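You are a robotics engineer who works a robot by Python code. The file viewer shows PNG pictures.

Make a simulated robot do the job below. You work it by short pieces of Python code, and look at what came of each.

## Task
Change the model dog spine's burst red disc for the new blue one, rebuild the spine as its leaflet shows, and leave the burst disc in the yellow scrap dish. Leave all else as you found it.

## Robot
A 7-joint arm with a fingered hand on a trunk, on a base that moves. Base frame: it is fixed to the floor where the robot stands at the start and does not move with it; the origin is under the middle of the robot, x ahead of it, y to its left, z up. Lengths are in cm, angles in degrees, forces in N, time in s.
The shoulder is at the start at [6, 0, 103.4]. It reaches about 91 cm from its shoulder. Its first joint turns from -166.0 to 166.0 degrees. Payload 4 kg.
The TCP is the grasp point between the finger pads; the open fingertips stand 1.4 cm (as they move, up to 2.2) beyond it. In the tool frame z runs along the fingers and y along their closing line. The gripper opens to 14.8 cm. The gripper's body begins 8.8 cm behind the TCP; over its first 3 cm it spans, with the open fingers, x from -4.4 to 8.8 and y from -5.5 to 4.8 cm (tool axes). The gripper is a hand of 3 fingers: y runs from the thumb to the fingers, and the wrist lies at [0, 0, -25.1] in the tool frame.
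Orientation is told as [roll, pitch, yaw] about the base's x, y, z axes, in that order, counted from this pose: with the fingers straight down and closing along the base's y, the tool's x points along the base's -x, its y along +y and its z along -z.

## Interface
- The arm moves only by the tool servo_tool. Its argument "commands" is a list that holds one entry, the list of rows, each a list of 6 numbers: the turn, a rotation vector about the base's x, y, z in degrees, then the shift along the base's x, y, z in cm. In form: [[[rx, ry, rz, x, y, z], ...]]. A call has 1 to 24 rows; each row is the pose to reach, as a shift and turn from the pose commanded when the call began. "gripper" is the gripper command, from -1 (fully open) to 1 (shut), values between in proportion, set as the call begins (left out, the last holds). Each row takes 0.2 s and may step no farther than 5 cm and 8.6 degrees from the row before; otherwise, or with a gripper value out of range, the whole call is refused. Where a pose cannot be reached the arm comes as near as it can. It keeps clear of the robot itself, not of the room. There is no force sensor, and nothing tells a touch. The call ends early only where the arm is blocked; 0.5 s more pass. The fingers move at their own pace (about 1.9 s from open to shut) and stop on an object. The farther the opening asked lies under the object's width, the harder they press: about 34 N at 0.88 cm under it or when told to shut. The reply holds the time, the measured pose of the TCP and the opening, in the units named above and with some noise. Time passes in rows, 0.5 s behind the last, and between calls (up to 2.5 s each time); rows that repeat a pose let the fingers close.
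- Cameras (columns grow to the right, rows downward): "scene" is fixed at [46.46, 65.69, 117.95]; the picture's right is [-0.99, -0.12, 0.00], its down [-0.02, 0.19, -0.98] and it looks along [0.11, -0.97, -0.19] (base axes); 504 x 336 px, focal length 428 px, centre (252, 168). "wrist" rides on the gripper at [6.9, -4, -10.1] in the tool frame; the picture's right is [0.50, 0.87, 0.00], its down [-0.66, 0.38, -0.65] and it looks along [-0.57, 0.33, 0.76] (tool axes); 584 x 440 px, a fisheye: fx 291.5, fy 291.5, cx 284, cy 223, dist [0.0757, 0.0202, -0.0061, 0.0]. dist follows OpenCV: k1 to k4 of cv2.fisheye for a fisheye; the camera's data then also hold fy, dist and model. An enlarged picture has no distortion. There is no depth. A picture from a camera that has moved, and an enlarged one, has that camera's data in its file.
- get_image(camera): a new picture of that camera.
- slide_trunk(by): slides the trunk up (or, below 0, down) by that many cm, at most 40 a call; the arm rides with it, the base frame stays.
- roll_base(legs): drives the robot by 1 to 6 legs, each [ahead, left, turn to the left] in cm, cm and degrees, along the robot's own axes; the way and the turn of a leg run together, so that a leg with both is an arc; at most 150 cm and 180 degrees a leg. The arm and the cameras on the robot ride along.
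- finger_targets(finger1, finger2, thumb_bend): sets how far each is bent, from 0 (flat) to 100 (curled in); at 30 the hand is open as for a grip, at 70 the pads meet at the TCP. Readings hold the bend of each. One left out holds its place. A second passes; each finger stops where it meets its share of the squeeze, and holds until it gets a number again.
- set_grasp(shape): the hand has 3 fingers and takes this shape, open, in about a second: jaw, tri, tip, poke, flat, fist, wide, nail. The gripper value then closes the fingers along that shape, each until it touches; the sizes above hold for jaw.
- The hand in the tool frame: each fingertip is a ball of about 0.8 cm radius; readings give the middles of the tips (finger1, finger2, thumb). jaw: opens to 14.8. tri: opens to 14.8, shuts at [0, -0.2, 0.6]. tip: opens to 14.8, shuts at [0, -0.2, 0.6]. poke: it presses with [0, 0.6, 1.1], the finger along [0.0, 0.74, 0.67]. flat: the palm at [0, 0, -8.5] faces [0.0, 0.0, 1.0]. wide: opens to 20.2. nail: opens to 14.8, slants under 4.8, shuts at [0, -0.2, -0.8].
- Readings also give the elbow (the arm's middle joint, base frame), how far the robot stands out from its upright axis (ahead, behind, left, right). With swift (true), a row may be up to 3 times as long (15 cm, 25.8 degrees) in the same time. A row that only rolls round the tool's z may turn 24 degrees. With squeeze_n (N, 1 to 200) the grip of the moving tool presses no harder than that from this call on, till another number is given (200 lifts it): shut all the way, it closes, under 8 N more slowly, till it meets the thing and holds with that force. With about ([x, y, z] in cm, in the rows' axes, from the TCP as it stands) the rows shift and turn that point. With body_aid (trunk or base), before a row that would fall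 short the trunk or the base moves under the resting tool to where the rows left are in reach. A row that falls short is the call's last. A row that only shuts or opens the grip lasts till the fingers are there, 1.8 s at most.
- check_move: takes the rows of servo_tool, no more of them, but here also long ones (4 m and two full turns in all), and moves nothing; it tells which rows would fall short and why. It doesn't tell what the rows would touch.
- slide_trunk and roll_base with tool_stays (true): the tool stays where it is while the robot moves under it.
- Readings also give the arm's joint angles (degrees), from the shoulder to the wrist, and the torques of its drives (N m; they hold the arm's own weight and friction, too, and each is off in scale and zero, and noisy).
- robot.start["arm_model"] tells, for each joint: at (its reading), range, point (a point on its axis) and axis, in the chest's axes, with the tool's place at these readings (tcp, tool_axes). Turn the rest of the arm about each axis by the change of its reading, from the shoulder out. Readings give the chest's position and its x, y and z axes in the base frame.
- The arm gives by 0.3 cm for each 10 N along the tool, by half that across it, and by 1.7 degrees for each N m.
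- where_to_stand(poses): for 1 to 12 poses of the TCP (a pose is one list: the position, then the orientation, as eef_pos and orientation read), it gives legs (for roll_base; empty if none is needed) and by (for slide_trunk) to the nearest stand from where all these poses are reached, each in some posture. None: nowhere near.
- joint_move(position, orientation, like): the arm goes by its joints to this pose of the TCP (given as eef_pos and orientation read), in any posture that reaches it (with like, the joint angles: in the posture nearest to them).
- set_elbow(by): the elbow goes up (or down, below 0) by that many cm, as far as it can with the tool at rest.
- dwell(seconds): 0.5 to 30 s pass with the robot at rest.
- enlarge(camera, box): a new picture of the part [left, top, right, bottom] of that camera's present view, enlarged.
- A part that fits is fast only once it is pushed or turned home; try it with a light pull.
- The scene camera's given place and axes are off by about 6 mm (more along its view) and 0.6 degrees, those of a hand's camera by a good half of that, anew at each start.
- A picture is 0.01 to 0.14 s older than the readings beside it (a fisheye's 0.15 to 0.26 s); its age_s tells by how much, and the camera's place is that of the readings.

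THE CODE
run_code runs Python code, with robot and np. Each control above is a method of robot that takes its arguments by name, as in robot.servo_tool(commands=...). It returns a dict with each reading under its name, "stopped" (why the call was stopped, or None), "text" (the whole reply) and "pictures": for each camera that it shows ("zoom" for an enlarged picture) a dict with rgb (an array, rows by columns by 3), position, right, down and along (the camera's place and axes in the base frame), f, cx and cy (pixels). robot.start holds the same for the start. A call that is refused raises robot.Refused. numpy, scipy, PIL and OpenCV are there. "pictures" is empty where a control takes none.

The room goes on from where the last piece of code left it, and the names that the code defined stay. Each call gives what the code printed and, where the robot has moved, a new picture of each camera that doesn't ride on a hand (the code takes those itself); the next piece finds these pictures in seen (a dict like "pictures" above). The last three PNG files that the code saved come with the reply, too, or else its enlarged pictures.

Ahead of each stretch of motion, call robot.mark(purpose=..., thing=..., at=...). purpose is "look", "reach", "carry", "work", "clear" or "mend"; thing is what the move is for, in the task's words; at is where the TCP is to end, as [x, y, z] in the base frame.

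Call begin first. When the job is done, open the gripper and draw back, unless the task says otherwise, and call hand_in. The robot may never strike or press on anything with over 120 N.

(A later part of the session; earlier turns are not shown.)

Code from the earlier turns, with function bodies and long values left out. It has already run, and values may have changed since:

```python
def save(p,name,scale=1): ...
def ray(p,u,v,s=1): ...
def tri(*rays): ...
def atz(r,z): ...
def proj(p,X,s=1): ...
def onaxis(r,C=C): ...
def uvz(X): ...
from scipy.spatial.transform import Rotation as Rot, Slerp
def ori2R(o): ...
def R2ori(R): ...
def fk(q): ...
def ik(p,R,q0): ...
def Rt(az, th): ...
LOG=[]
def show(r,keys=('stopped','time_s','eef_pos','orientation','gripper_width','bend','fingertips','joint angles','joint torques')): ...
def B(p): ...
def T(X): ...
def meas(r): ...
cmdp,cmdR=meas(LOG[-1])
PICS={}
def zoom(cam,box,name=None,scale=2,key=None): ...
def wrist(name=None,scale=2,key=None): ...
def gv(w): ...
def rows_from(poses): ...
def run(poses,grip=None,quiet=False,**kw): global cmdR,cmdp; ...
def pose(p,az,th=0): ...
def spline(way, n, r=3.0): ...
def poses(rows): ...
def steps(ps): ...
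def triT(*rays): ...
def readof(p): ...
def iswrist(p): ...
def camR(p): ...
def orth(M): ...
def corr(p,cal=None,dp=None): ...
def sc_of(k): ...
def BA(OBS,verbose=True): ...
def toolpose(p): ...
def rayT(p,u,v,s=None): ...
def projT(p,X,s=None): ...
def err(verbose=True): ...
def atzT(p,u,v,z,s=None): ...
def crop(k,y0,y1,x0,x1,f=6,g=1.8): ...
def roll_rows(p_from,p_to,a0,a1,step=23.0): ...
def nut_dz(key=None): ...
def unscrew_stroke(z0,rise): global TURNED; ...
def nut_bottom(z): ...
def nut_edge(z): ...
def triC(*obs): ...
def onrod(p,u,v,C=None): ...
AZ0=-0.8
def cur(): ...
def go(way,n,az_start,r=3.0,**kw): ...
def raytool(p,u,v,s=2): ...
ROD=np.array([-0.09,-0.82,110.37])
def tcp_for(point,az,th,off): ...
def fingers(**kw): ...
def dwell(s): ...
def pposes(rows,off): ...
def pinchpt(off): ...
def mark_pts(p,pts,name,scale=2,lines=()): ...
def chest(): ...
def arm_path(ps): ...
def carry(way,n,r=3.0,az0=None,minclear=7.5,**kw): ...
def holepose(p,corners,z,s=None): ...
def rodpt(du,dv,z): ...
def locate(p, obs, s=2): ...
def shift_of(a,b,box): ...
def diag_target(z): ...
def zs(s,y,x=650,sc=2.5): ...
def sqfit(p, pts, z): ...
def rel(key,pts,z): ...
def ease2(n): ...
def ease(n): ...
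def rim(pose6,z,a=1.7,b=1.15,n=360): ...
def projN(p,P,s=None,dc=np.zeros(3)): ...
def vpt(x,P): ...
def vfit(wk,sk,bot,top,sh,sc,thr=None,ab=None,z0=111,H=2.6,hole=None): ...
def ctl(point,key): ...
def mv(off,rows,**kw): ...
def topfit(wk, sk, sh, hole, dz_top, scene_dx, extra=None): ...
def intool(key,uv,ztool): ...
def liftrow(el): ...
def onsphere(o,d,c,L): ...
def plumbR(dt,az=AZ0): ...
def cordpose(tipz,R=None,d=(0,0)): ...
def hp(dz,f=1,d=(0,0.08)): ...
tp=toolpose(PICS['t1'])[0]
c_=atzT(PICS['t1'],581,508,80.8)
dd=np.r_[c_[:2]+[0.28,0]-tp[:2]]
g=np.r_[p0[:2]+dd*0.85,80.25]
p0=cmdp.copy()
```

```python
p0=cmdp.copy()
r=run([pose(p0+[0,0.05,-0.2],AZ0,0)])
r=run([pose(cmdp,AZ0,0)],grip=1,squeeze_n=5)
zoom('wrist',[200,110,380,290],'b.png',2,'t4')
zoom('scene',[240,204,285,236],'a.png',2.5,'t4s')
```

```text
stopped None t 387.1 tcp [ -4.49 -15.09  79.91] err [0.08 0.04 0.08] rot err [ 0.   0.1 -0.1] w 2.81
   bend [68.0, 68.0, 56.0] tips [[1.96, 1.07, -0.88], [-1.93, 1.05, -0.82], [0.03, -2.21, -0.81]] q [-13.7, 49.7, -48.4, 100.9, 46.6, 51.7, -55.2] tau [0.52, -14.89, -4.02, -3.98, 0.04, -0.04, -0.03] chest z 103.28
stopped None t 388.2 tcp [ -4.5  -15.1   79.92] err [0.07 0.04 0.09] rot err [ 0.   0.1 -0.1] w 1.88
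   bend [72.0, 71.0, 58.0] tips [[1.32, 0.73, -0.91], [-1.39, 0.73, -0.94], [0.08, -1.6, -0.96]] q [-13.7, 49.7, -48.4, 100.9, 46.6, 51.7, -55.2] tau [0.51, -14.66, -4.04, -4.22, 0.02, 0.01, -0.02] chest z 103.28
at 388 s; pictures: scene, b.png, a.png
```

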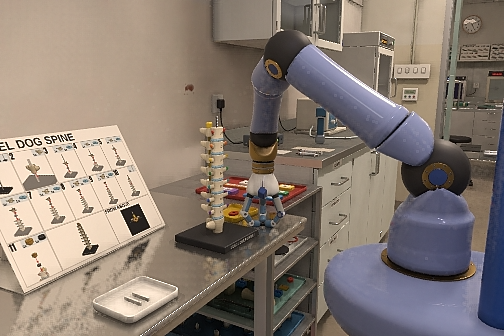

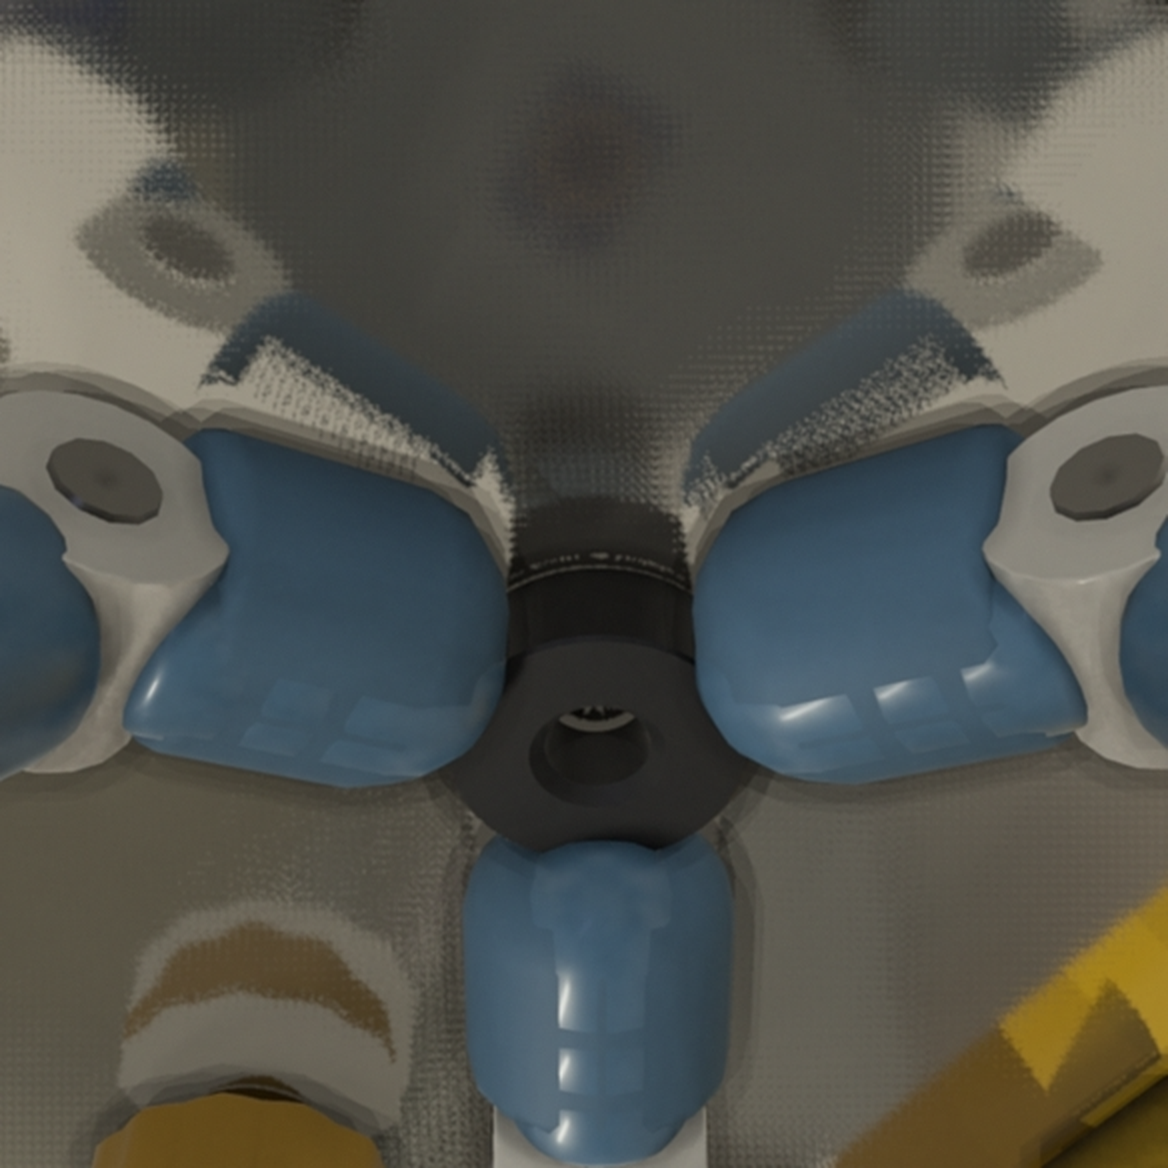

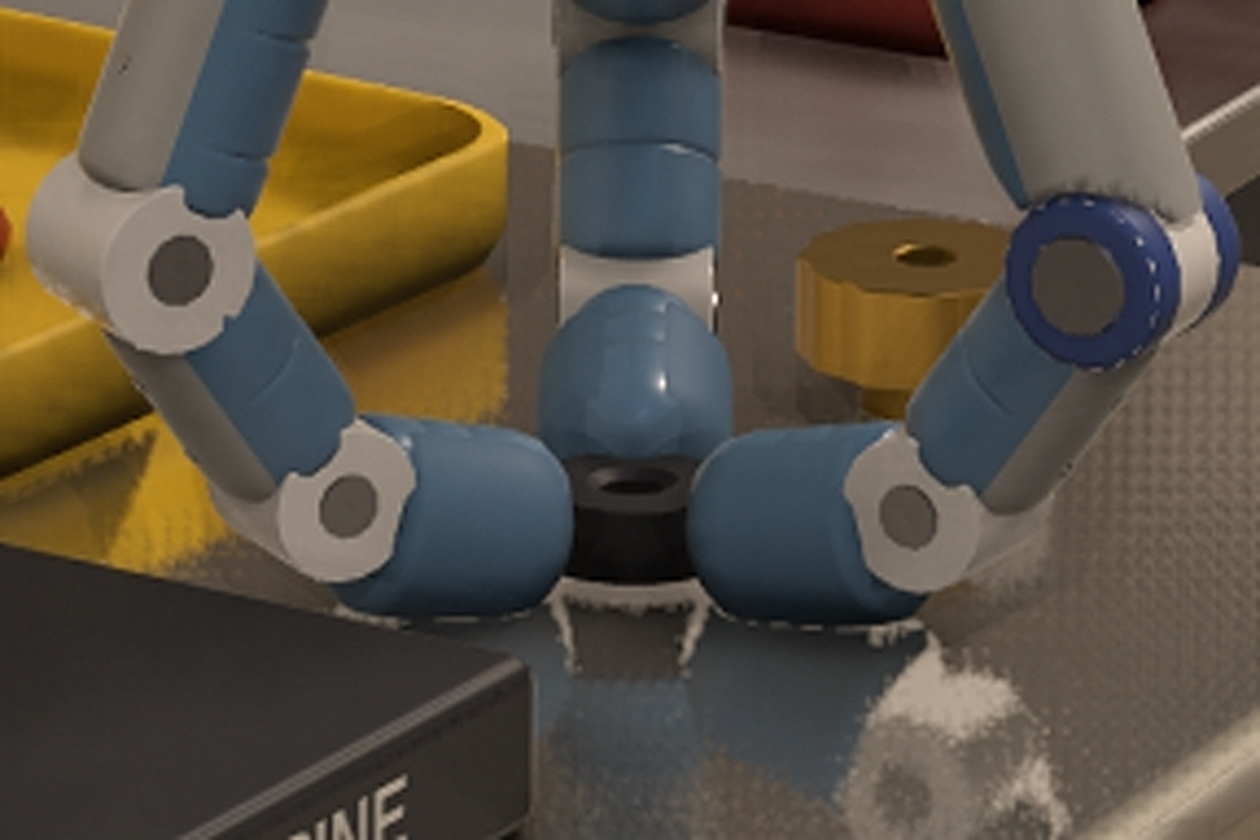

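```python
print(T(cmdp), cur())
print(LOG[-1]['text'])
```

```text
[-72.36 -12.91  79.83] (np.float64(-0.7999999999999972), np.float64(0.0))
time_s: 388.2
eef_pos: [56.06, -45.7, 79.92]
orientation: [-0.1, 0.0, -115.8]
gripper_width: 1.88
shape: nail
bend: [72.0, 71.0, 58.0]
fingertips: [[1.32, 0.73, -0.91], [-1.39, 0.73, -0.94], [0.08, -1.6, -0.96]]
joint angles: [-13.7, 49.7, -48.4, 100.9, 46.6, 51.7, -55.2]
joint torques: [0.51, -14.66, -4.04, -4.22, 0.02, 0.01, -0.02]
elbow: [49.01, -19.35, 123.19]
joints allow a turn about the tool's z of: [240.0, -200.0]
trunk travel left (down, up): [-46.9, 12.1]
robot x, y, heading: [17.38, -8.89, -25.3]
stands out: [56.0, 34.8, 34.6, 32.3]
chest position: [17.61, -8.88, 103.28]
chest axes: [[0.9049, -0.4257, -0.0001], [0.4257, 0.9049, -0.0001], [0.0001, 0.0, 1.0]]
at 388 s; pictures: none, as the robot has not moved
```

```python
print(cmdp)
robot.mark(purpose='carry',thing='black spacer',at=[float(x) for x in B(np.array([-0.17,-0.63,108.2]))])
p0=cmdp.copy()
r=run([pose(p0+[0,0,dz],AZ0) for dz in (0.5,1.3,2.1,2.9,3.5,3.8,3.85)])
z=zoom('wrist',[200,110,380,290],'z1.png',2,'sp1')
print(z['rgb'].shape)
from PIL import Image
Image.fromarray(robot.get_image(camera='wrist')['pictures']['wrist']['rgb']).save('w.png')
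```

```text
[ -4.57 -15.14  79.83]
stopped None t 389.8 tcp [ -4.49 -15.38  83.89] err [ 0.08 -0.24  0.21] rot err [ 0.   0.1 -0.1] w 1.88
   bend [71.0, 71.0, 58.0] tips [[1.4, 0.67, -0.85], [-1.39, 0.73, -0.94], [0.08, -1.6, -0.96]] q [-15.1, 45.9, -51.1, 100.0, 42.7, 55.6, -52.7] tau [0.81, -13.96, -3.93, -4.79, 0.0, 0.1, -0.01] chest z 103.28
(584, 584, 3)
at 390 s; pictures: scene, z1.png, w.png
```

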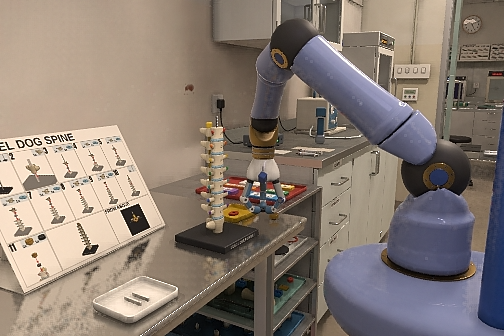

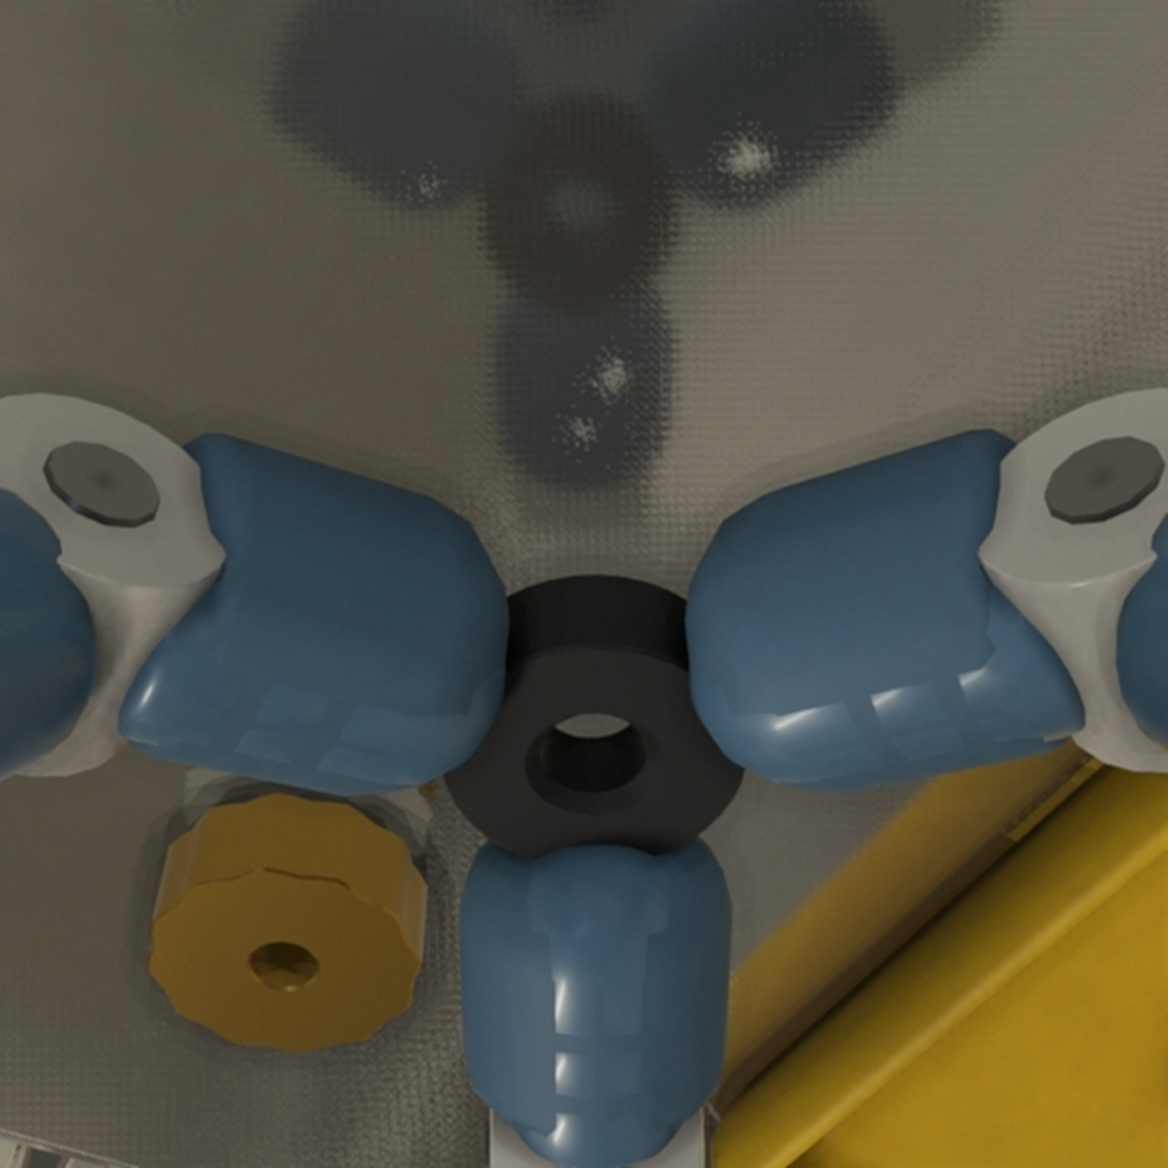

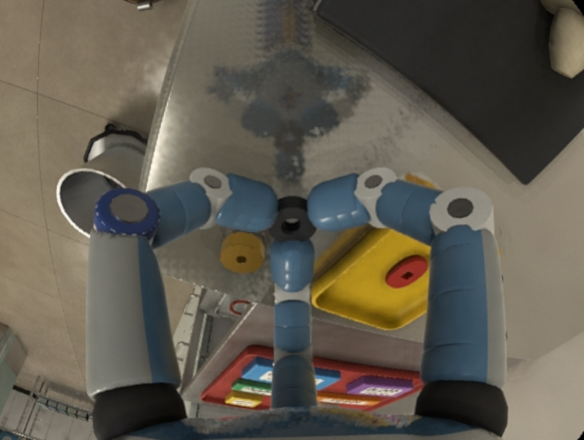

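```python
z=zoom('scene',[244,196,286,224],'z2.png',2.5,'sp1s')
print(intool('sp1',(593,762),-0.95), toolpose(PICS['sp1']))
def plan(way,n,r):
    a0,t0=cur(); ps=poses(spline([[*cmdp,a0,t0]]+way,n,r=r)); st=steps(ps); ap=arm_path(ps)
    print(st,min(a for a,_ in ap),ap[-1][1].round(0),robot.check_move(commands=[rows_from(ps)])['text'][:300]); return ps
ps=plan([[-4.0,-13.5,104,AZ0,0],[-2.0,-8.5,113,AZ0,0],[-0.17,-0.63,113.4,AZ0,0],[-0.17,-0.63,111.3,AZ0,0]],22,[5,4,1.5])
for p,_ in ps: print(p.round(1))
```

```text
[ 0.01 -0.1  -0.95] (array([ -4.54, -15.55,  83.92]), array([[ 0.01,  1.  ,  0.  ],
       [ 1.  , -0.01, -0.  ],
       [-0.  ,  0.  , -1.  ]]))
(np.float64(2.29), np.float64(0.0)) 9.901828114040347 [-33.  33. -63.  68.  30.  95. -22.] every row is in reach
fingertips at the last pose, as now bent (base frame): [[67.3, -33.4, 112.3], [66.1, -36.0, 112.3], [64.5, -33.6, 112.3]]
[ -4.6 -15.1  84.1]
[ -4.5 -15.   85.3]
[ -4.5 -14.9  87. ]
[ -4.4 -14.7  89.2]
[ -4.4 -14.5  91.5]
[ -4.3 -14.3  93.8]
[ -4.2 -14.1  96.1]
[ -4.2 -14.   98.3]
[ -4.1 -13.7 100.6]
[ -3.9 -13.3 102.9]
[ -3.6 -12.6 105. ]
[ -3.3 -11.7 107.1]
[ -2.9 -10.7 109.1]
[ -2.4  -9.4 111. ]
[ -1.9  -7.7 112.4]
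[ -1.3  -5.6 113.1]
[ -0.8  -3.4 113.3]
[ -0.4  -1.6 113.3]
[ -0.2  -0.6 112.5]
[ -0.2  -0.6 111.7]
[ -0.2  -0.6 111.3]
[ -0.2  -0.6 111.3]
at 390 s; pictures: scene, z2.png
```

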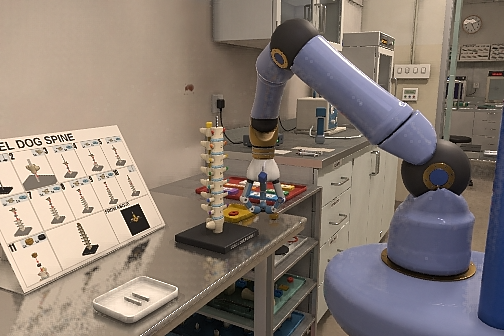

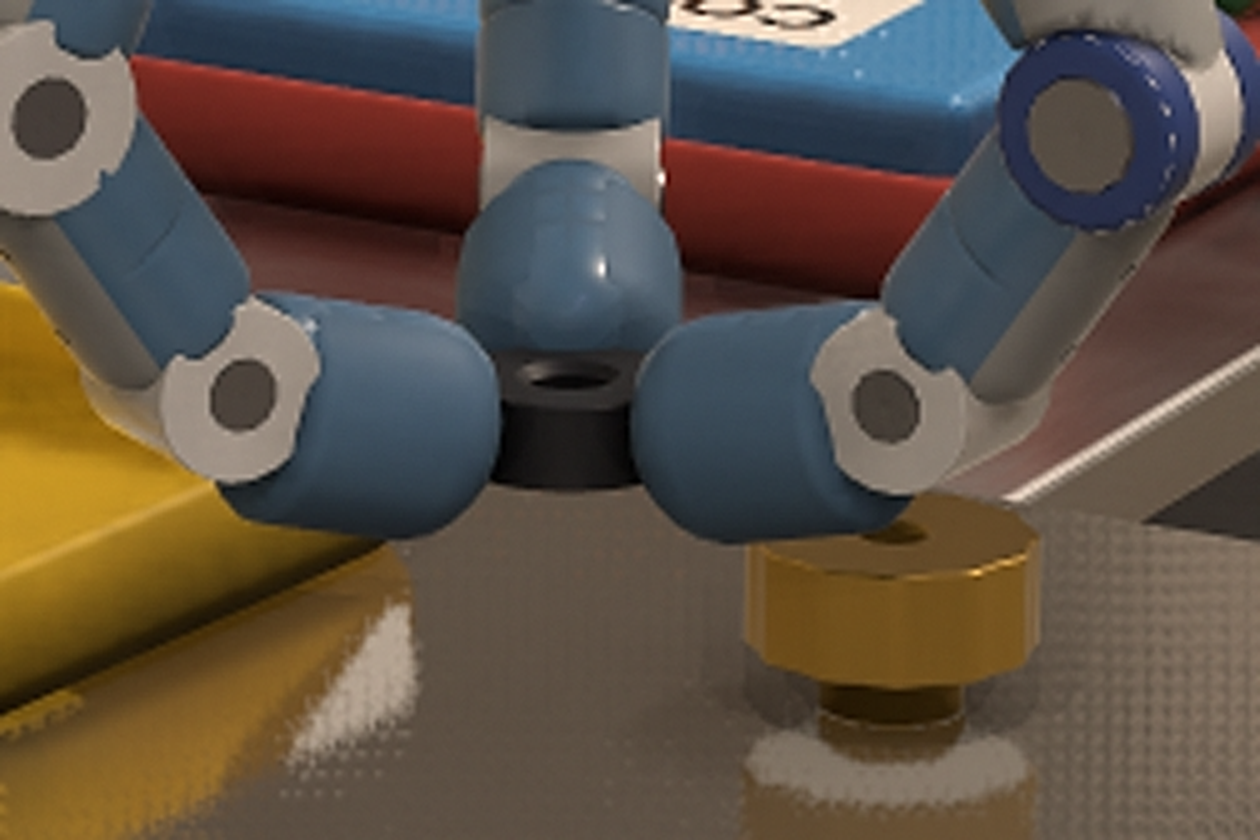

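```python
r=carry([[-4.0,-13.8,104,AZ0,0],[-2.0,-8.8,113,AZ0,0],[-0.08,-0.63,113.2,AZ0,0],[-0.08,-0.63,110.8,AZ0,0]],22,r=[5,4,1.5],minclear=3)
z=zoom('scene',[190,88,242,123],'z2.png',2.5,'sp2s')
z=zoom('wrist',[215,130,375,290],'z1.png',2,'sp2')
print(toolpose(PICS['sp2']))
```

```text
steps (np.float64(2.32), np.float64(0.0)) clear 9.4 q end [-33.  34. -63.  68.  30.  94. -22.] every row is in reach
stopped None t 394.4 tcp [ -0.23  -0.53 110.98] err [-0.15  0.1   0.18] rot err [ 0.   0.1 -0.1] w 1.74
   bend [71.0, 71.0, 58.0] tips [[1.4, 0.67, -0.85], [-1.43, 0.66, -0.96], [0.08, -1.6, -0.96]] q [-33.0, 33.6, -62.5, 68.0, 29.5, 94.3, -22.0] tau [0.2, -13.48, -3.16, -5.55, -0.01, -0.03, -0.02] chest z 103.43
(array([ -0.24,  -0.81, 111.07]), array([[ 0.01,  1.  , -0.  ],
       [ 1.  , -0.01,  0.  ],
       [ 0.  , -0.  , -1.  ]]))
at 394 s; pictures: scene, z2.png, z1.png
```

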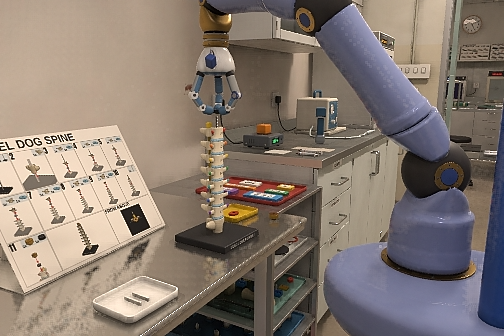

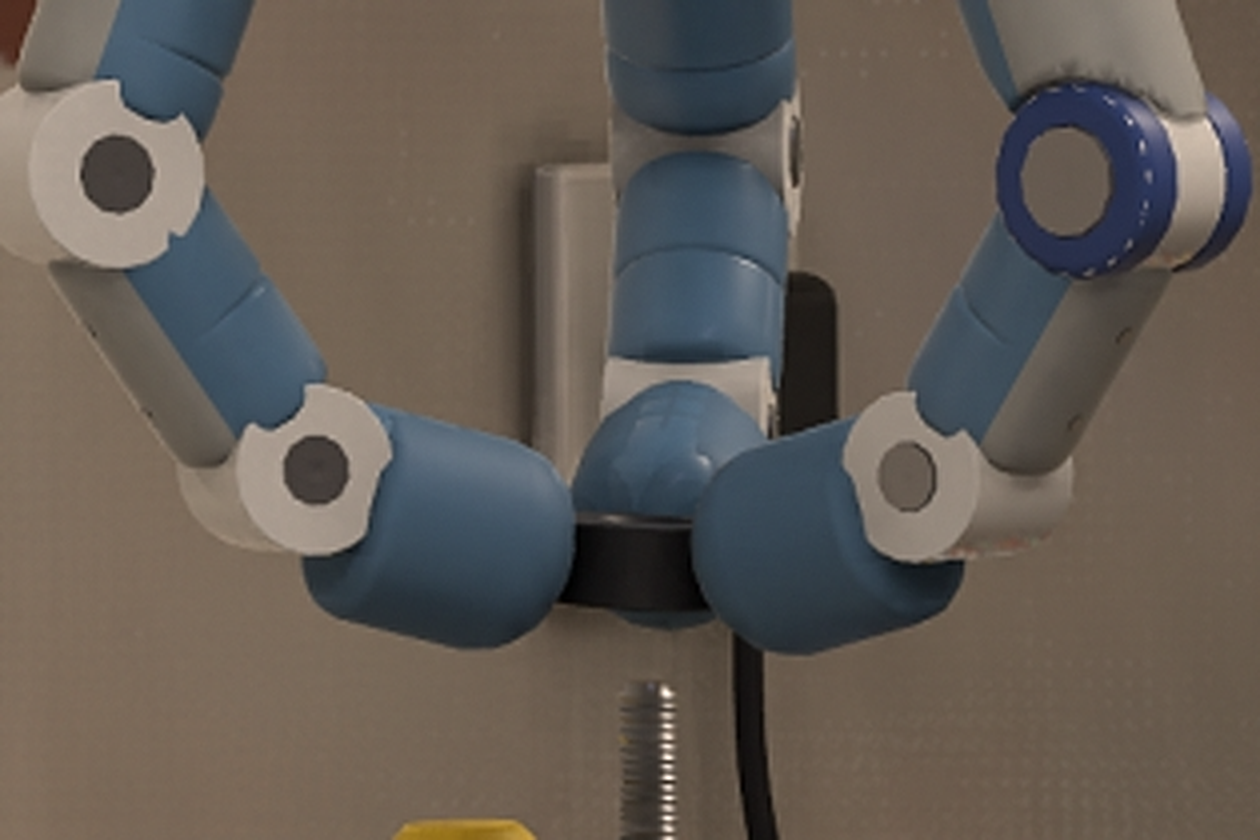

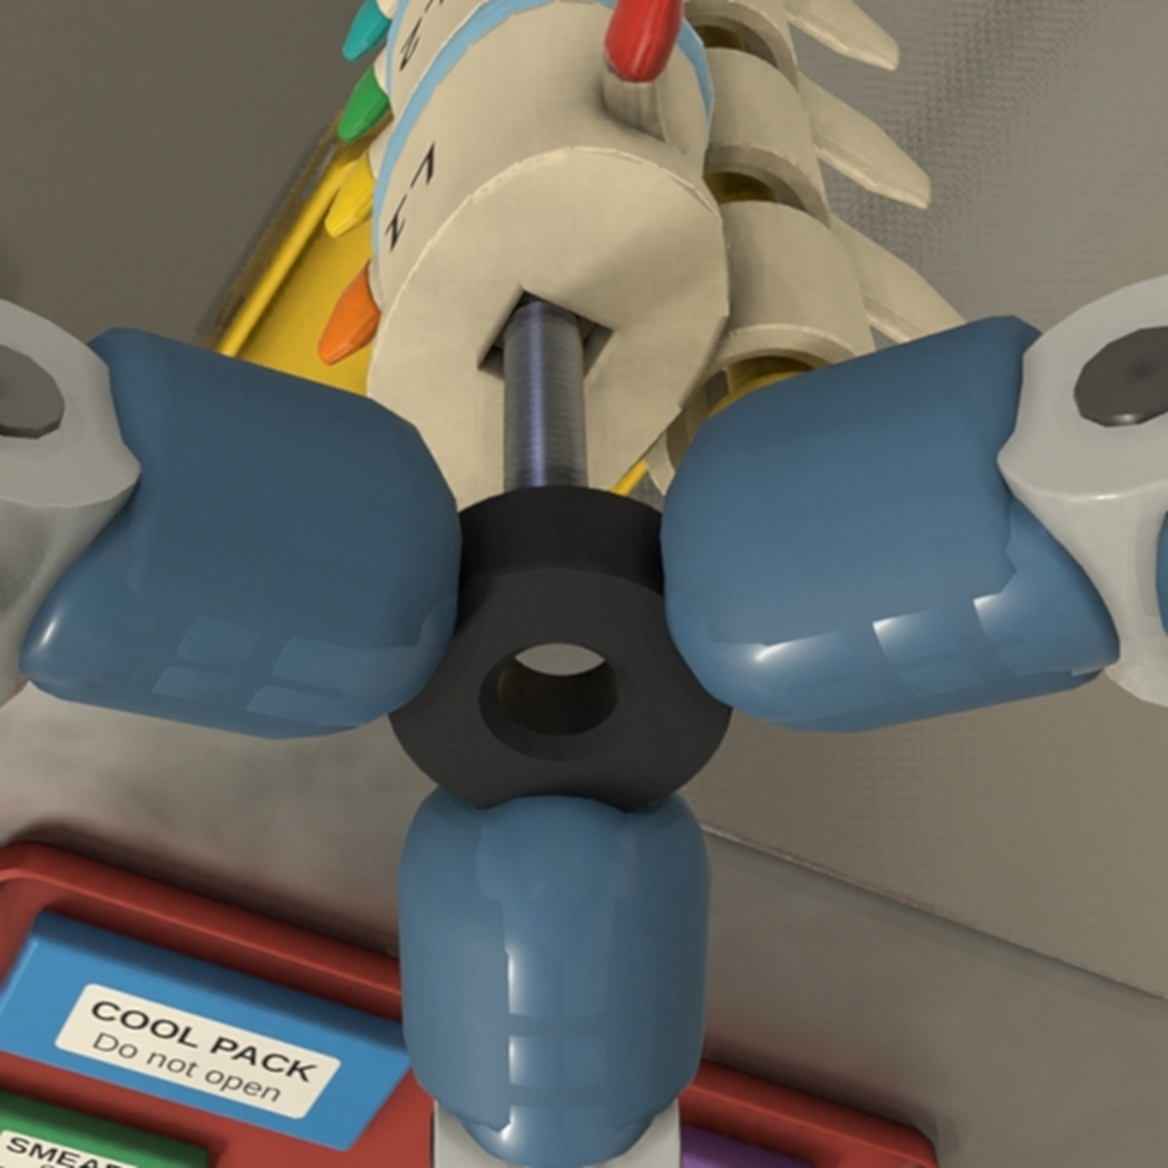

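```python
print('hole',atzT(PICS['sp2'],558,697,111.92), atzT(PICS['sp2'],558,697,112.02))
print('L1 hole centre',atzT(PICS['sp2'],547,350,107.83))
print('ROD',ROD, rodpt(0,0,110.37), rodpt(0,0,107.83))
print(triC(('sp2',558,697),('sp2s',641,518)))
# rod tip in scene
o,d=rayT(PICS['sp2s'],648,680); t=np.dot(np.r_[ROD[:2],110.37]-o,d); print('rod tip scene',o+d*t)
o,d=rayT(PICS['sp2s'],641,518); t=np.dot(np.r_[ROD[:2],111.9]-o,d); print('spacer top scene',o+d*t)
o,d=rayT(PICS['sp2s'],641,604); t=np.dot(np.r_[ROD[:2],111.9]-o,d); print('spacer bottom scene',o+d*t)
o,d=rayT(PICS['sp2s'],800,655); t=np.dot(np.r_[ROD[:2],111.9]-o,d)-1.2; print('finger bottom scene',o+d*t)
```

```text
hole [ -0.34  -0.8  111.92] [ -0.38  -0.72 112.02]
L1 hole centre [ -0.29  -0.9  107.83]
ROD [ -0.16  -0.82 110.37] [ -0.16  -0.82 110.37] [ -0.16  -0.82 107.83]
(array([ -0.27,  -0.69, 111.97]), array([0.12, 0.12]))
rod tip scene [ -0.12  -0.79 110.37]
spacer top scene [ -0.07  -0.76 111.95]
spacer bottom scene [ -0.1   -0.71 111.11]
finger bottom scene [ -2.08  -0.59 110.71]
at 394 s; pictures: none, as the robot has not moved
```

```python
p0=cmdp.copy(); p1=np.array([-0.06,-0.73,108.75])
ps=[]
for s in ease(9):
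    z_=p0[2]+(p1[2]-p0[2])*s; k=min(1,(p0[2]-z_)/0.4)
    ps.append(pose([p0[0]+(p1[0]-p0[0])*k,p0[1]+(p1[1]-p0[1])*k,z_],AZ0))
r=run(ps)
z=zoom('scene',[190,102,242,137],'z2.png',2.5,'sp3s')
z=zoom('wrist',[215,130,375,290],'z1.png',2,'sp3')
print(toolpose(PICS['sp3']))
```

```text
stopped None t 396.6 tcp [ -0.09  -0.77 108.85] err [-0.03 -0.04  0.1 ] rot err [ 0.   0.1 -0.1] w 1.74
   bend [71.0, 71.0, 58.0] tips [[1.4, 0.67, -0.85], [-1.43, 0.66, -0.96], [0.08, -1.6, -0.96]] q [-33.8, 33.8, -62.0, 71.7, 29.5, 90.8, -22.7] tau [0.17, -12.8, -3.0, -5.5, 0.06, -0.08, -0.02] chest z 103.43
(array([ -0.12,  -0.94, 109.15]), array([[ 0.01,  1.  , -0.  ],
       [ 1.  , -0.01, -0.  ],
       [-0.  , -0.  , -1.  ]]))
at 397 s; pictures: scene, z2.png, z1.png
```

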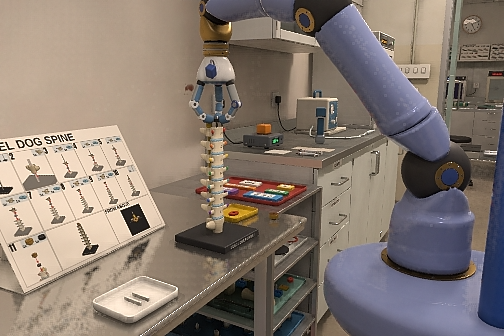

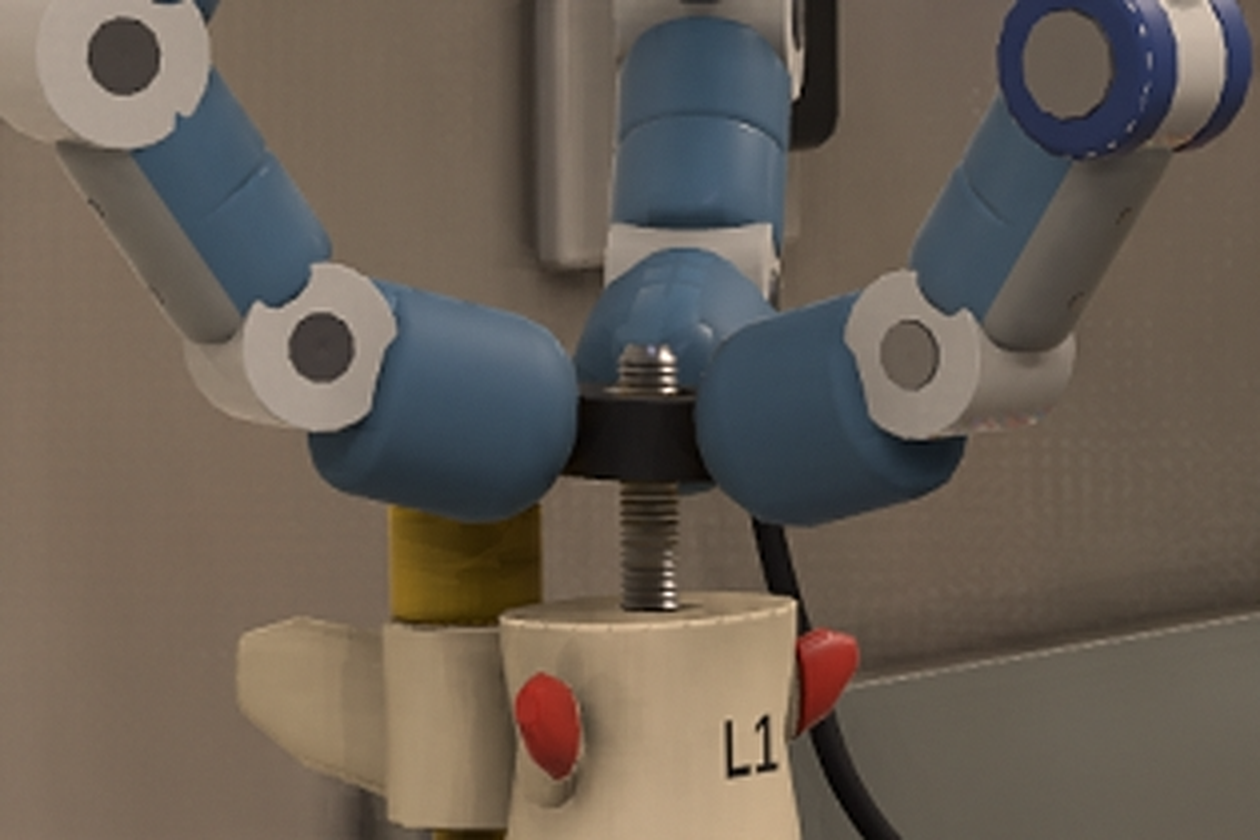

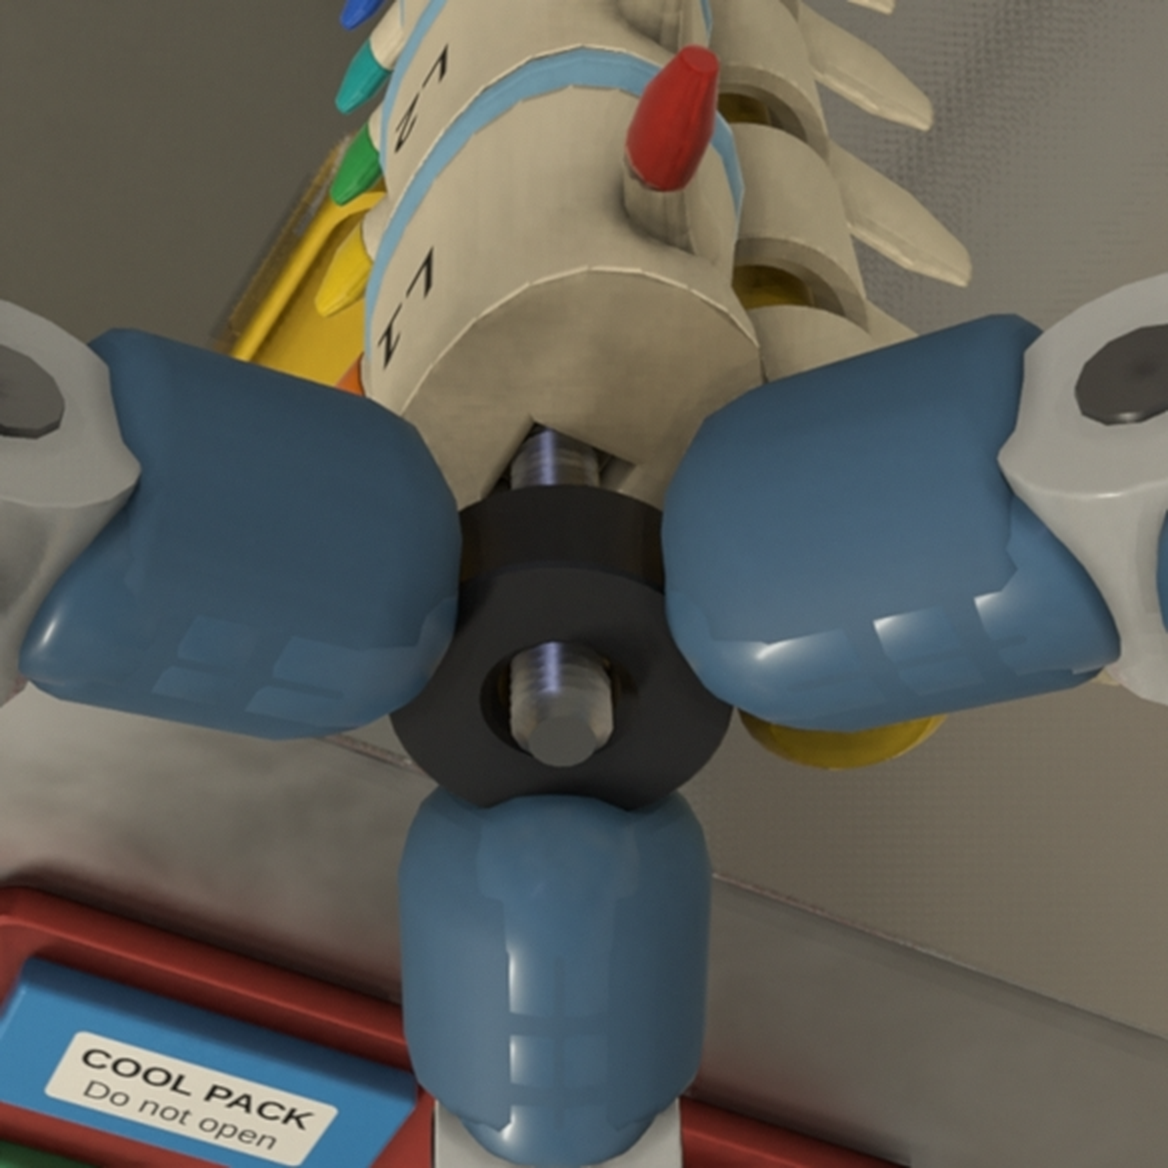

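```python
tp,tR=toolpose(PICS['sp3'])
pts=[(743,716),(770,750),(810,766),(850,769),(895,759),(925,738),(942,718)]
P=np.array([atzT(PICS['sp3'],u,v,108.9)[:2] for u,v in pts]); print(P)
from scipy.optimize import least_squares as ls
f=ls(lambda c: np.linalg.norm(P-c,axis=1)-0.72,[2,-0.8]); print(f.x,f.fun, 'in tool',tR.T@(np.r_[f.x,108.9]-tp))
print('rod tip',atzT(PICS['sp3'],561,741,110.37), intool('sp3',(561,741),-1.37))
# finger 2 silhouette (far finger) half width
print(intool('sp3',(400,900),-0.95),intool('sp3',(712,900),-0.95))
```

```text
[[ 1.48 -1.31]
 [ 1.82 -1.49]
 [ 2.15 -1.48]
 [ 2.41 -1.37]
 [ 2.62 -1.14]
 [ 2.69 -0.88]
 [ 2.68 -0.67]]
[ 1.98 -0.79] [ 0.   -0.   -0.01  0.    0.02 -0.   -0.01] in tool [0.18 2.09 0.25]
rod tip [ -0.19  -0.94 110.37] [ 0.12 -0.15 -1.37]
[-1.96 -0.14 -0.95] [-0.94  1.64 -0.95]
at 397 s; pictures: none, as the robot has not moved
```

```python
for i,r in enumerate(LOG):
    if r.get('shape')=='nail': print(i,r['time_s'],r['gripper_width'],r['bend'],r['fingertips'])
for i,r in enumerate(LOG[:60]):
    if r.get('shape')!='nail': print(i,r['time_s'],r.get('shape'),r['gripper_width'],r['bend'],r['fingertips'],'j7',r['joint angles'][6],'tau7',r['joint torques'][6],T(np.array(r['eef_pos'])).round(2), None if 'cmd' not in r else r['cmd'][0].round(2))
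```

```text
-0.01  -0.76 110.57] [  0.2   -0.8  110.65]
11 30.9 jaw 3.82 [60.0, 59.0, 59.0] [[2.3, 1.49, 0.58], [-2.37, 1.4, 0.62], [0.02, -2.69, 0.6]] j7 163.1 tau7 -0.07 [  0.    -0.76 110.56] [  0.14  -0.78 110.38]
12 36.1 jaw 2.15 [64.0, 64.0, 64.0] [[1.8, 1.04, 0.58], [-1.72, 0.98, 0.6], [0.07, -1.79, 0.54]] j7 -155.3 tau7 -0.02 [ -0.05  -0.8  110.71] [  0.14  -0.78 110.68]
13 36.8 jaw 2.15 [64.0, 63.0, 64.0] [[1.8, 1.04, 0.58], [-1.66, 0.98, 0.77], [0.07, -1.79, 0.54]] j7 -155.2 tau7 -0.04 [ -0.05  -0.71 110.77] [  0.14  -0.78 111.08]
14 41.5 jaw 3.84 [59.0, 59.0, 60.0] [[2.46, 1.34, 0.56], [-2.4, 1.32, 0.66], [0.09, -2.74, 0.63]] j7 163.2 tau7 -0.06 [ -0.    -0.54 110.45] [  0.14  -0.78 110.35]
15 46.6 jaw 2.33 [63.0, 64.0, 64.0] [[1.77, 0.99, 0.58], [-1.57, 0.99, 0.64], [-0.03, -1.84, 0.55]] j7 -155.2 tau7 -0.05 [  0.05  -0.66 110.77] [  0.14  -0.78 110.95]
16 51.3 jaw 3.66 [60.0, 60.0, 60.0] [[2.31, 1.34, 0.61], [-2.32, 1.2, 0.54], [0.05, -2.79, 0.66]] j7 162.7 tau7 -0.03 [ -0.08  -0.74 110.55] [  0.14  -0.78 110.42]
17 56.3 jaw 2.17 [64.0, 64.0, 64.0] [[1.65, 0.94, 0.57], [-1.7, 1.0, 0.66], [0.07, -1.78, 0.48]] j7 -155.3 tau7 0.02 [ -0.02  -0.66 110.89] [  0.14  -0.78 111.02]
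18 60.9 jaw 3.92 [60.0, 60.0, 59.0] [[2.45, 1.48, 0.56], [-2.38, 1.39, 0.64], [-0.03, -2.73, 0.6]] j7 162.6 tau7 -0.04 [ -0.03  -0.67 110.57] [  0.14  -0.78 110.52]
19 66.0 jaw 2.31 [64.0, 64.0, 64.0] [[1.71, 0.88, 0.63], [-1.68, 0.93, 0.6], [-0.03, -1.82, 0.55]] j7 -155.4 tau7 0.0 [  0.01  -0.77 111.26] [  0.14  -0.78 111.07]
20 70.8 jaw 2.3 [64.0, 64.0, 64.0] [[1.71, 0.88, 0.63], [-1.68, 0.93, 0.6], [-0.03, -1.82, 0.55]] j7 -126.4 tau7 0.02 [ -4.58 -21.45  82.59] [ -4.5 -21.5  82.7]
21 72.0 jaw 2.3 [64.0, 64.0, 64.0] [[1.71, 0.88, 0.63], [-1.68, 0.93, 0.6], [-0.03, -1.82, 0.55]] j7 -126.0 tau7 -0.04 [ -4.59 -21.41  81.84] [ -4.5  -21.5   81.75]
22 74.5 jaw 3.87 [60.0, 60.0, 59.0] [[2.37, 1.28, 0.58], [-2.42, 1.39, 0.59], [-0.03, -2.68, 0.57]] j7 -128.2 tau7 -0.06 [ -4.61 -21.45  86.37] [ -4.5  -21.5   86.25]
23 79.8 jaw 3.87 [60.0, 60.0, 59.0] [[2.37, 1.28, 0.58], [-2.42, 1.39, 0.59], [-0.03, -2.68, 0.57]] j7 2.2 tau7 -0.03 [  0.08  -0.72 112.34] [  0.1  -0.8 112.2]
24 81.1 jaw 3.47 [61.0, 61.0, 61.0] [[2.19, 1.35, 0.62], [-2.09, 1.28, 0.6], [0.03, -2.51, 0.56]] j7 2.2 tau7 -0.06 [ -0.22  -0.88 109.17] [ -0.09  -0.67 109.1 ]
25 82.9 jaw 1.63 [66.0, 66.0, 66.0] [[1.29, 0.74, 0.61], [-1.53, 0.81, 0.5], [-0.01, -1.36, 0.5]] j7 2.2 tau7 -0.03 [ -0.22  -0.74 109.23] [ -0.09  -0.67 109.1 ]
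26 84.8 jaw 0.0 [69.0, 69.0, 70.0] [[0.7, 0.3, 0.74], [-0.76, 0.42, 0.73], [-0.03, -0.71, 0.66]] j7 2.2 tau7 -0.03 [ -0.1   -0.53 112.95] [ -0.01  -0.57 112.9 ]
27 86.6 jaw 2.65 [63.0, 63.0, 63.0] [[1.77, 1.05, 0.6], [-1.93, 1.15, 0.61], [0.01, -2.14, 0.58]] j7 3.2 tau7 -0.01 [ -0.07  -0.56 108.88] [  0.1   -0.56 108.85]
28 88.1 jaw 1.7 [66.0, 65.0, 65.0] [[1.37, 0.83, 0.63], [-1.51, 0.88, 0.61], [0.01, -1.46, 0.62]] j7 3.2 tau7 -0.04 [ -0.15  -0.62 109.02] [  0.    -0.56 108.85]
29 89.8 jaw 1.65 [67.0, 65.0, 65.0] [[1.23, 0.7, 0.48], [-1.5, 0.78, 0.63], [0.01, -1.46, 0.62]] j7 2.9 tau7 -0.03 [ -0.18  -0.55 112.93] [  0.    -0.56 112.75]
30 94.2 jaw 1.67 [67.0, 66.0, 66.0] [[1.23, 0.7, 0.48], [-1.52, 0.69, 0.48], [-0.07, -1.6, 0.68]] j7 -11.3 tau7 0.0 [ -4.6  -15.01  82.35] [ -4.5 -15.   82.1]
31 95.0 jaw 1.67 [67.0, 66.0, 66.0] [[1.23, 0.7, 0.48], [-1.52, 0.69, 0.48], [-0.07, -1.6, 0.68]] j7 -11.1 tau7 0.01 [ -4.54 -15.08  81.45] [ -4.5  -15.    81.18]
32 95.6 jaw 1.7 [67.0, 66.0, 65.0] [[1.23, 0.7, 0.48], [-1.49, 0.73, 0.52], [-0.03, -1.52, 0.65]] j7 -11.1 tau7 0.0 [ -4.59 -15.08  81.4 ] [ -4.5  -15.    80.93]
33 98.1 jaw 3.65 [61.0, 61.0, 61.0] [[2.18, 1.38, 0.45], [-2.25, 1.19, 0.55], [-0.06, -2.56, 0.64]] j7 -12.5 tau7 -0.07 [ -4.56 -15.16  85.99] [ -4.5  -15.    85.68]
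34 102.9 jaw 14.68 [30.0, 30.0, 29.0] [[7.06, 4.1, 0.55], [-7.13, 4.13, 0.52], [0.0, -8.23, 0.6]] j7 -29.2 tau7 -0.03 [  0.83  -0.75 110.92] [  0.99  -0.84 110.73]
35 104.2 jaw 14.68 [30.0, 30.0, 29.0] [[7.06, 4.1, 0.55], [-7.13, 4.13, 0.52], [0.0, -8.23, 0.6]] j7 -32.5 tau7 -0.05 [  0.91  -0.65 108.1 ] [  0.99  -0.64 107.95]
36 105.5 fingers 10.97 [40.0, 40.0, 32.0] [[5.46, 3.17, 0.95], [-5.3, 3.14, 0.99], [0.0, -8.23, 0.6]] j7 -32.4 tau7 -0.02 [  0.89  -0.67 108.13] [  0.99  -0.64 107.95]
37 107.0 fingers 8.64 [56.0, 56.0, 33.0] [[2.78, 1.62, 1.03], [-2.68, 1.63, 0.92], [0.0, -8.23, 0.6]] j7 -32.4 tau7 -0.02 [  0.89  -0.66 108.13] [  0.99  -0.64 107.95]
38 107.7 fingers 8.31 [59.0, 59.0, 33.0] [[2.28, 1.4, 0.83], [-2.3, 1.3, 0.81], [0.0, -8.23, 0.6]] j7 -32.1 tau7 -0.05 [  0.94  -0.63 108.28] [  0.87  -0.64 108.05]
39 109.0 fingers 7.58 [66.0, 65.0, 33.0] [[1.35, 0.76, 0.65], [-1.51, 0.74, 0.58], [0.0, -8.23, 0.6]] j7 -32.1 tau7 -0.02 [  0.94  -0.63 108.31] [  0.87  -0.64 108.05]
40 109.5 fingers 7.51 [66.0, 65.0, 33.0] [[1.28, 0.71, 0.57], [-1.51, 0.74, 0.58], [0.0, -8.23, 0.6]] j7 -32.1 tau7 -0.04 [  0.94  -0.61 108.32] [  0.87  -0.64 108.05]
41 111.2 fingers 7.44 [66.0, 65.0, 33.0] [[1.28, 0.71, 0.57], [-1.51, 0.74, 0.58], [0.0, -8.23, 0.6]] j7 -26.7 tau7 -0.05 [  0.76  -0.69 112.12] [  0.87  -0.64 112.05]
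42 114.8 fingers 7.43 [66.0, 65.0, 33.0] [[1.3, 0.62, 0.55], [-1.51, 0.74, 0.58], [0.0, -8.23, 0.6]] j7 -8.4 tau7 -0.06 [  0.95  -0.64 134.55] [  0.99  -0.64 134.55]
43 119.9 fingers 7.38 [67.0, 65.0, 33.0] [[1.3, 0.62, 0.55], [-1.52, 0.67, 0.65], [0.0, -8.23, 0.6]] j7 120.0 tau7 -0.08 [  3.23  28.06 104.5 ] [  3.2   28.06 104.21]
44 125.2 fingers 7.36 [68.0, 67.0, 33.0] [[0.97, 0.6, 0.48], [-1.27, 0.7, 0.68], [0.0, -8.23, 0.6]] j7 129.7 tau7 -0.06 [ 3.94 26.98 83.2 ] [ 3.9  26.99 82.96]
45 130.1 jaw 4.58 [58.0, 58.0, 58.0] [[2.74, 1.53, 0.58], [-2.57, 1.52, 0.59], [0.0, -3.11, 0.63]] j7 23.9 tau7 -0.02 [  0.12  -0.67 112.49] [  0.2   -0.65 112.2 ]
46 131.5 jaw 4.58 [58.0, 58.0, 58.0] [[2.74, 1.53, 0.58], [-2.57, 1.52, 0.59], [0.0, -3.11, 0.63]] j7 4.1 tau7 0.02 [  0.28  -0.48 112.45] None
47 133.1 jaw 4.58 [58.0, 58.0, 58.0] [[2.74, 1.53, 0.58], [-2.57, 1.52, 0.59], [0.0, -3.11, 0.63]] j7 4.5 tau7 -0.06 [  0.01  -0.54 107.05] [  0.08  -0.62 106.86]
48 135.2 jaw 2.44 [63.0, 63.0, 64.0] [[1.76, 1.0, 0.56], [-1.73, 1.05, 0.57], [0.02, -1.9, 0.57]] j7 4.4 tau7 -0.03 [  0.01  -0.58 107.05] [  0.08  -0.62 106.86]
49 137.3 jaw 2.47 [63.0, 63.0, 64.0] [[1.76, 1.0, 0.56], [-1.73, 1.05, 0.57], [0.02, -1.9, 0.57]] j7 3.8 tau7 0.0 [  0.04  -0.69 113.3 ] [  0.08  -0.62 113.16]
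50 142.0 jaw 2.36 [63.0, 63.0, 64.0] [[1.74, 1.01, 0.69], [-1.73, 1.05, 0.57], [0.02, -1.9, 0.57]] j7 22.6 tau7 -0.01 [ 8.55 14.01 82.63] [ 8.5 14.  82.5]
51 142.8 jaw 2.36 [63.0, 63.0, 64.0] [[1.74, 1.01, 0.69], [-1.73, 1.05, 0.57], [0.02, -1.9, 0.57]] j7 22.8 tau7 -0.02 [ 8.51 14.09 82.12] [ 8.5  14.   81.82]
52 145.5 jaw 4.49 [58.0, 58.0, 58.0] [[2.67, 1.58, 0.6], [-2.71, 1.6, 0.62], [-0.02, -3.05, 0.56]] j7 22.0 tau7 -0.05 [ 8.29 13.96 87.02] [ 8.5  14.   86.82]
53 150.3 jaw 4.49 [58.0, 58.0, 58.0] [[2.67, 1.58, 0.6], [-2.71, 1.6, 0.62], [-0.02, -3.05, 0.56]] j7 4.0 tau7 -0.02 [ -0.04  -0.56 107.71] [  0.08  -0.62 107.5 ]
54 151.6 jaw 4.49 [58.0, 58.0, 58.0] [[2.67, 1.58, 0.6], [-2.71, 1.6, 0.62], [-0.02, -3.05, 0.56]] j7 4.3 tau7 -0.06 [  0.03  -0.68 103.62] [  0.08  -0.62 103.66]
55 153.4 jaw 2.4 [64.0, 63.0, 64.0] [[1.66, 1.04, 0.7], [-1.9, 1.21, 0.53], [-0.04, -1.75, 0.63]] j7 4.3 tau7 -0.02 [  0.01  -0.64 103.58] [  0.08  -0.62 103.66]
56 156.4 jaw 2.4 [64.0, 63.0, 64.0] [[1.66, 1.04, 0.7], [-1.9, 1.21, 0.53], [-0.04, -1.75, 0.63]] j7 3.5 tau7 -0.07 [ -0.07  -0.54 113.27] [  0.08  -0.62 113.06]
57 161.2 jaw 2.47 [64.0, 63.0, 64.0] [[1.66, 1.04, 0.7], [-1.95, 1.03, 0.47], [0.01, -1.82, 0.63]] j7 26.4 tau7 0.01 [-0.07 13.42 82.34] [ 0.  13.5 82.3]
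58 162.3 jaw 2.47 [64.0, 63.0, 64.0] [[1.66, 1.04, 0.7], [-1.88, 1.09, 0.46], [0.01, -1.82, 0.63]] j7 27.4 tau7 -0.04 [-0.07 13.47 81.82] [ 0.  13.5 81.6]
59 165.0 jaw 4.61 [58.0, 57.0, 57.0] [[2.73, 1.54, 0.54], [-2.64, 1.64, 0.6], [0.04, -3.08, 0.6]] j7 25.6 tau7 -0.07 [ 0.06 13.34 86.76] [ 0.  13.5 86.6]
at 397 s; pictures: none, as the robot has not moved
```

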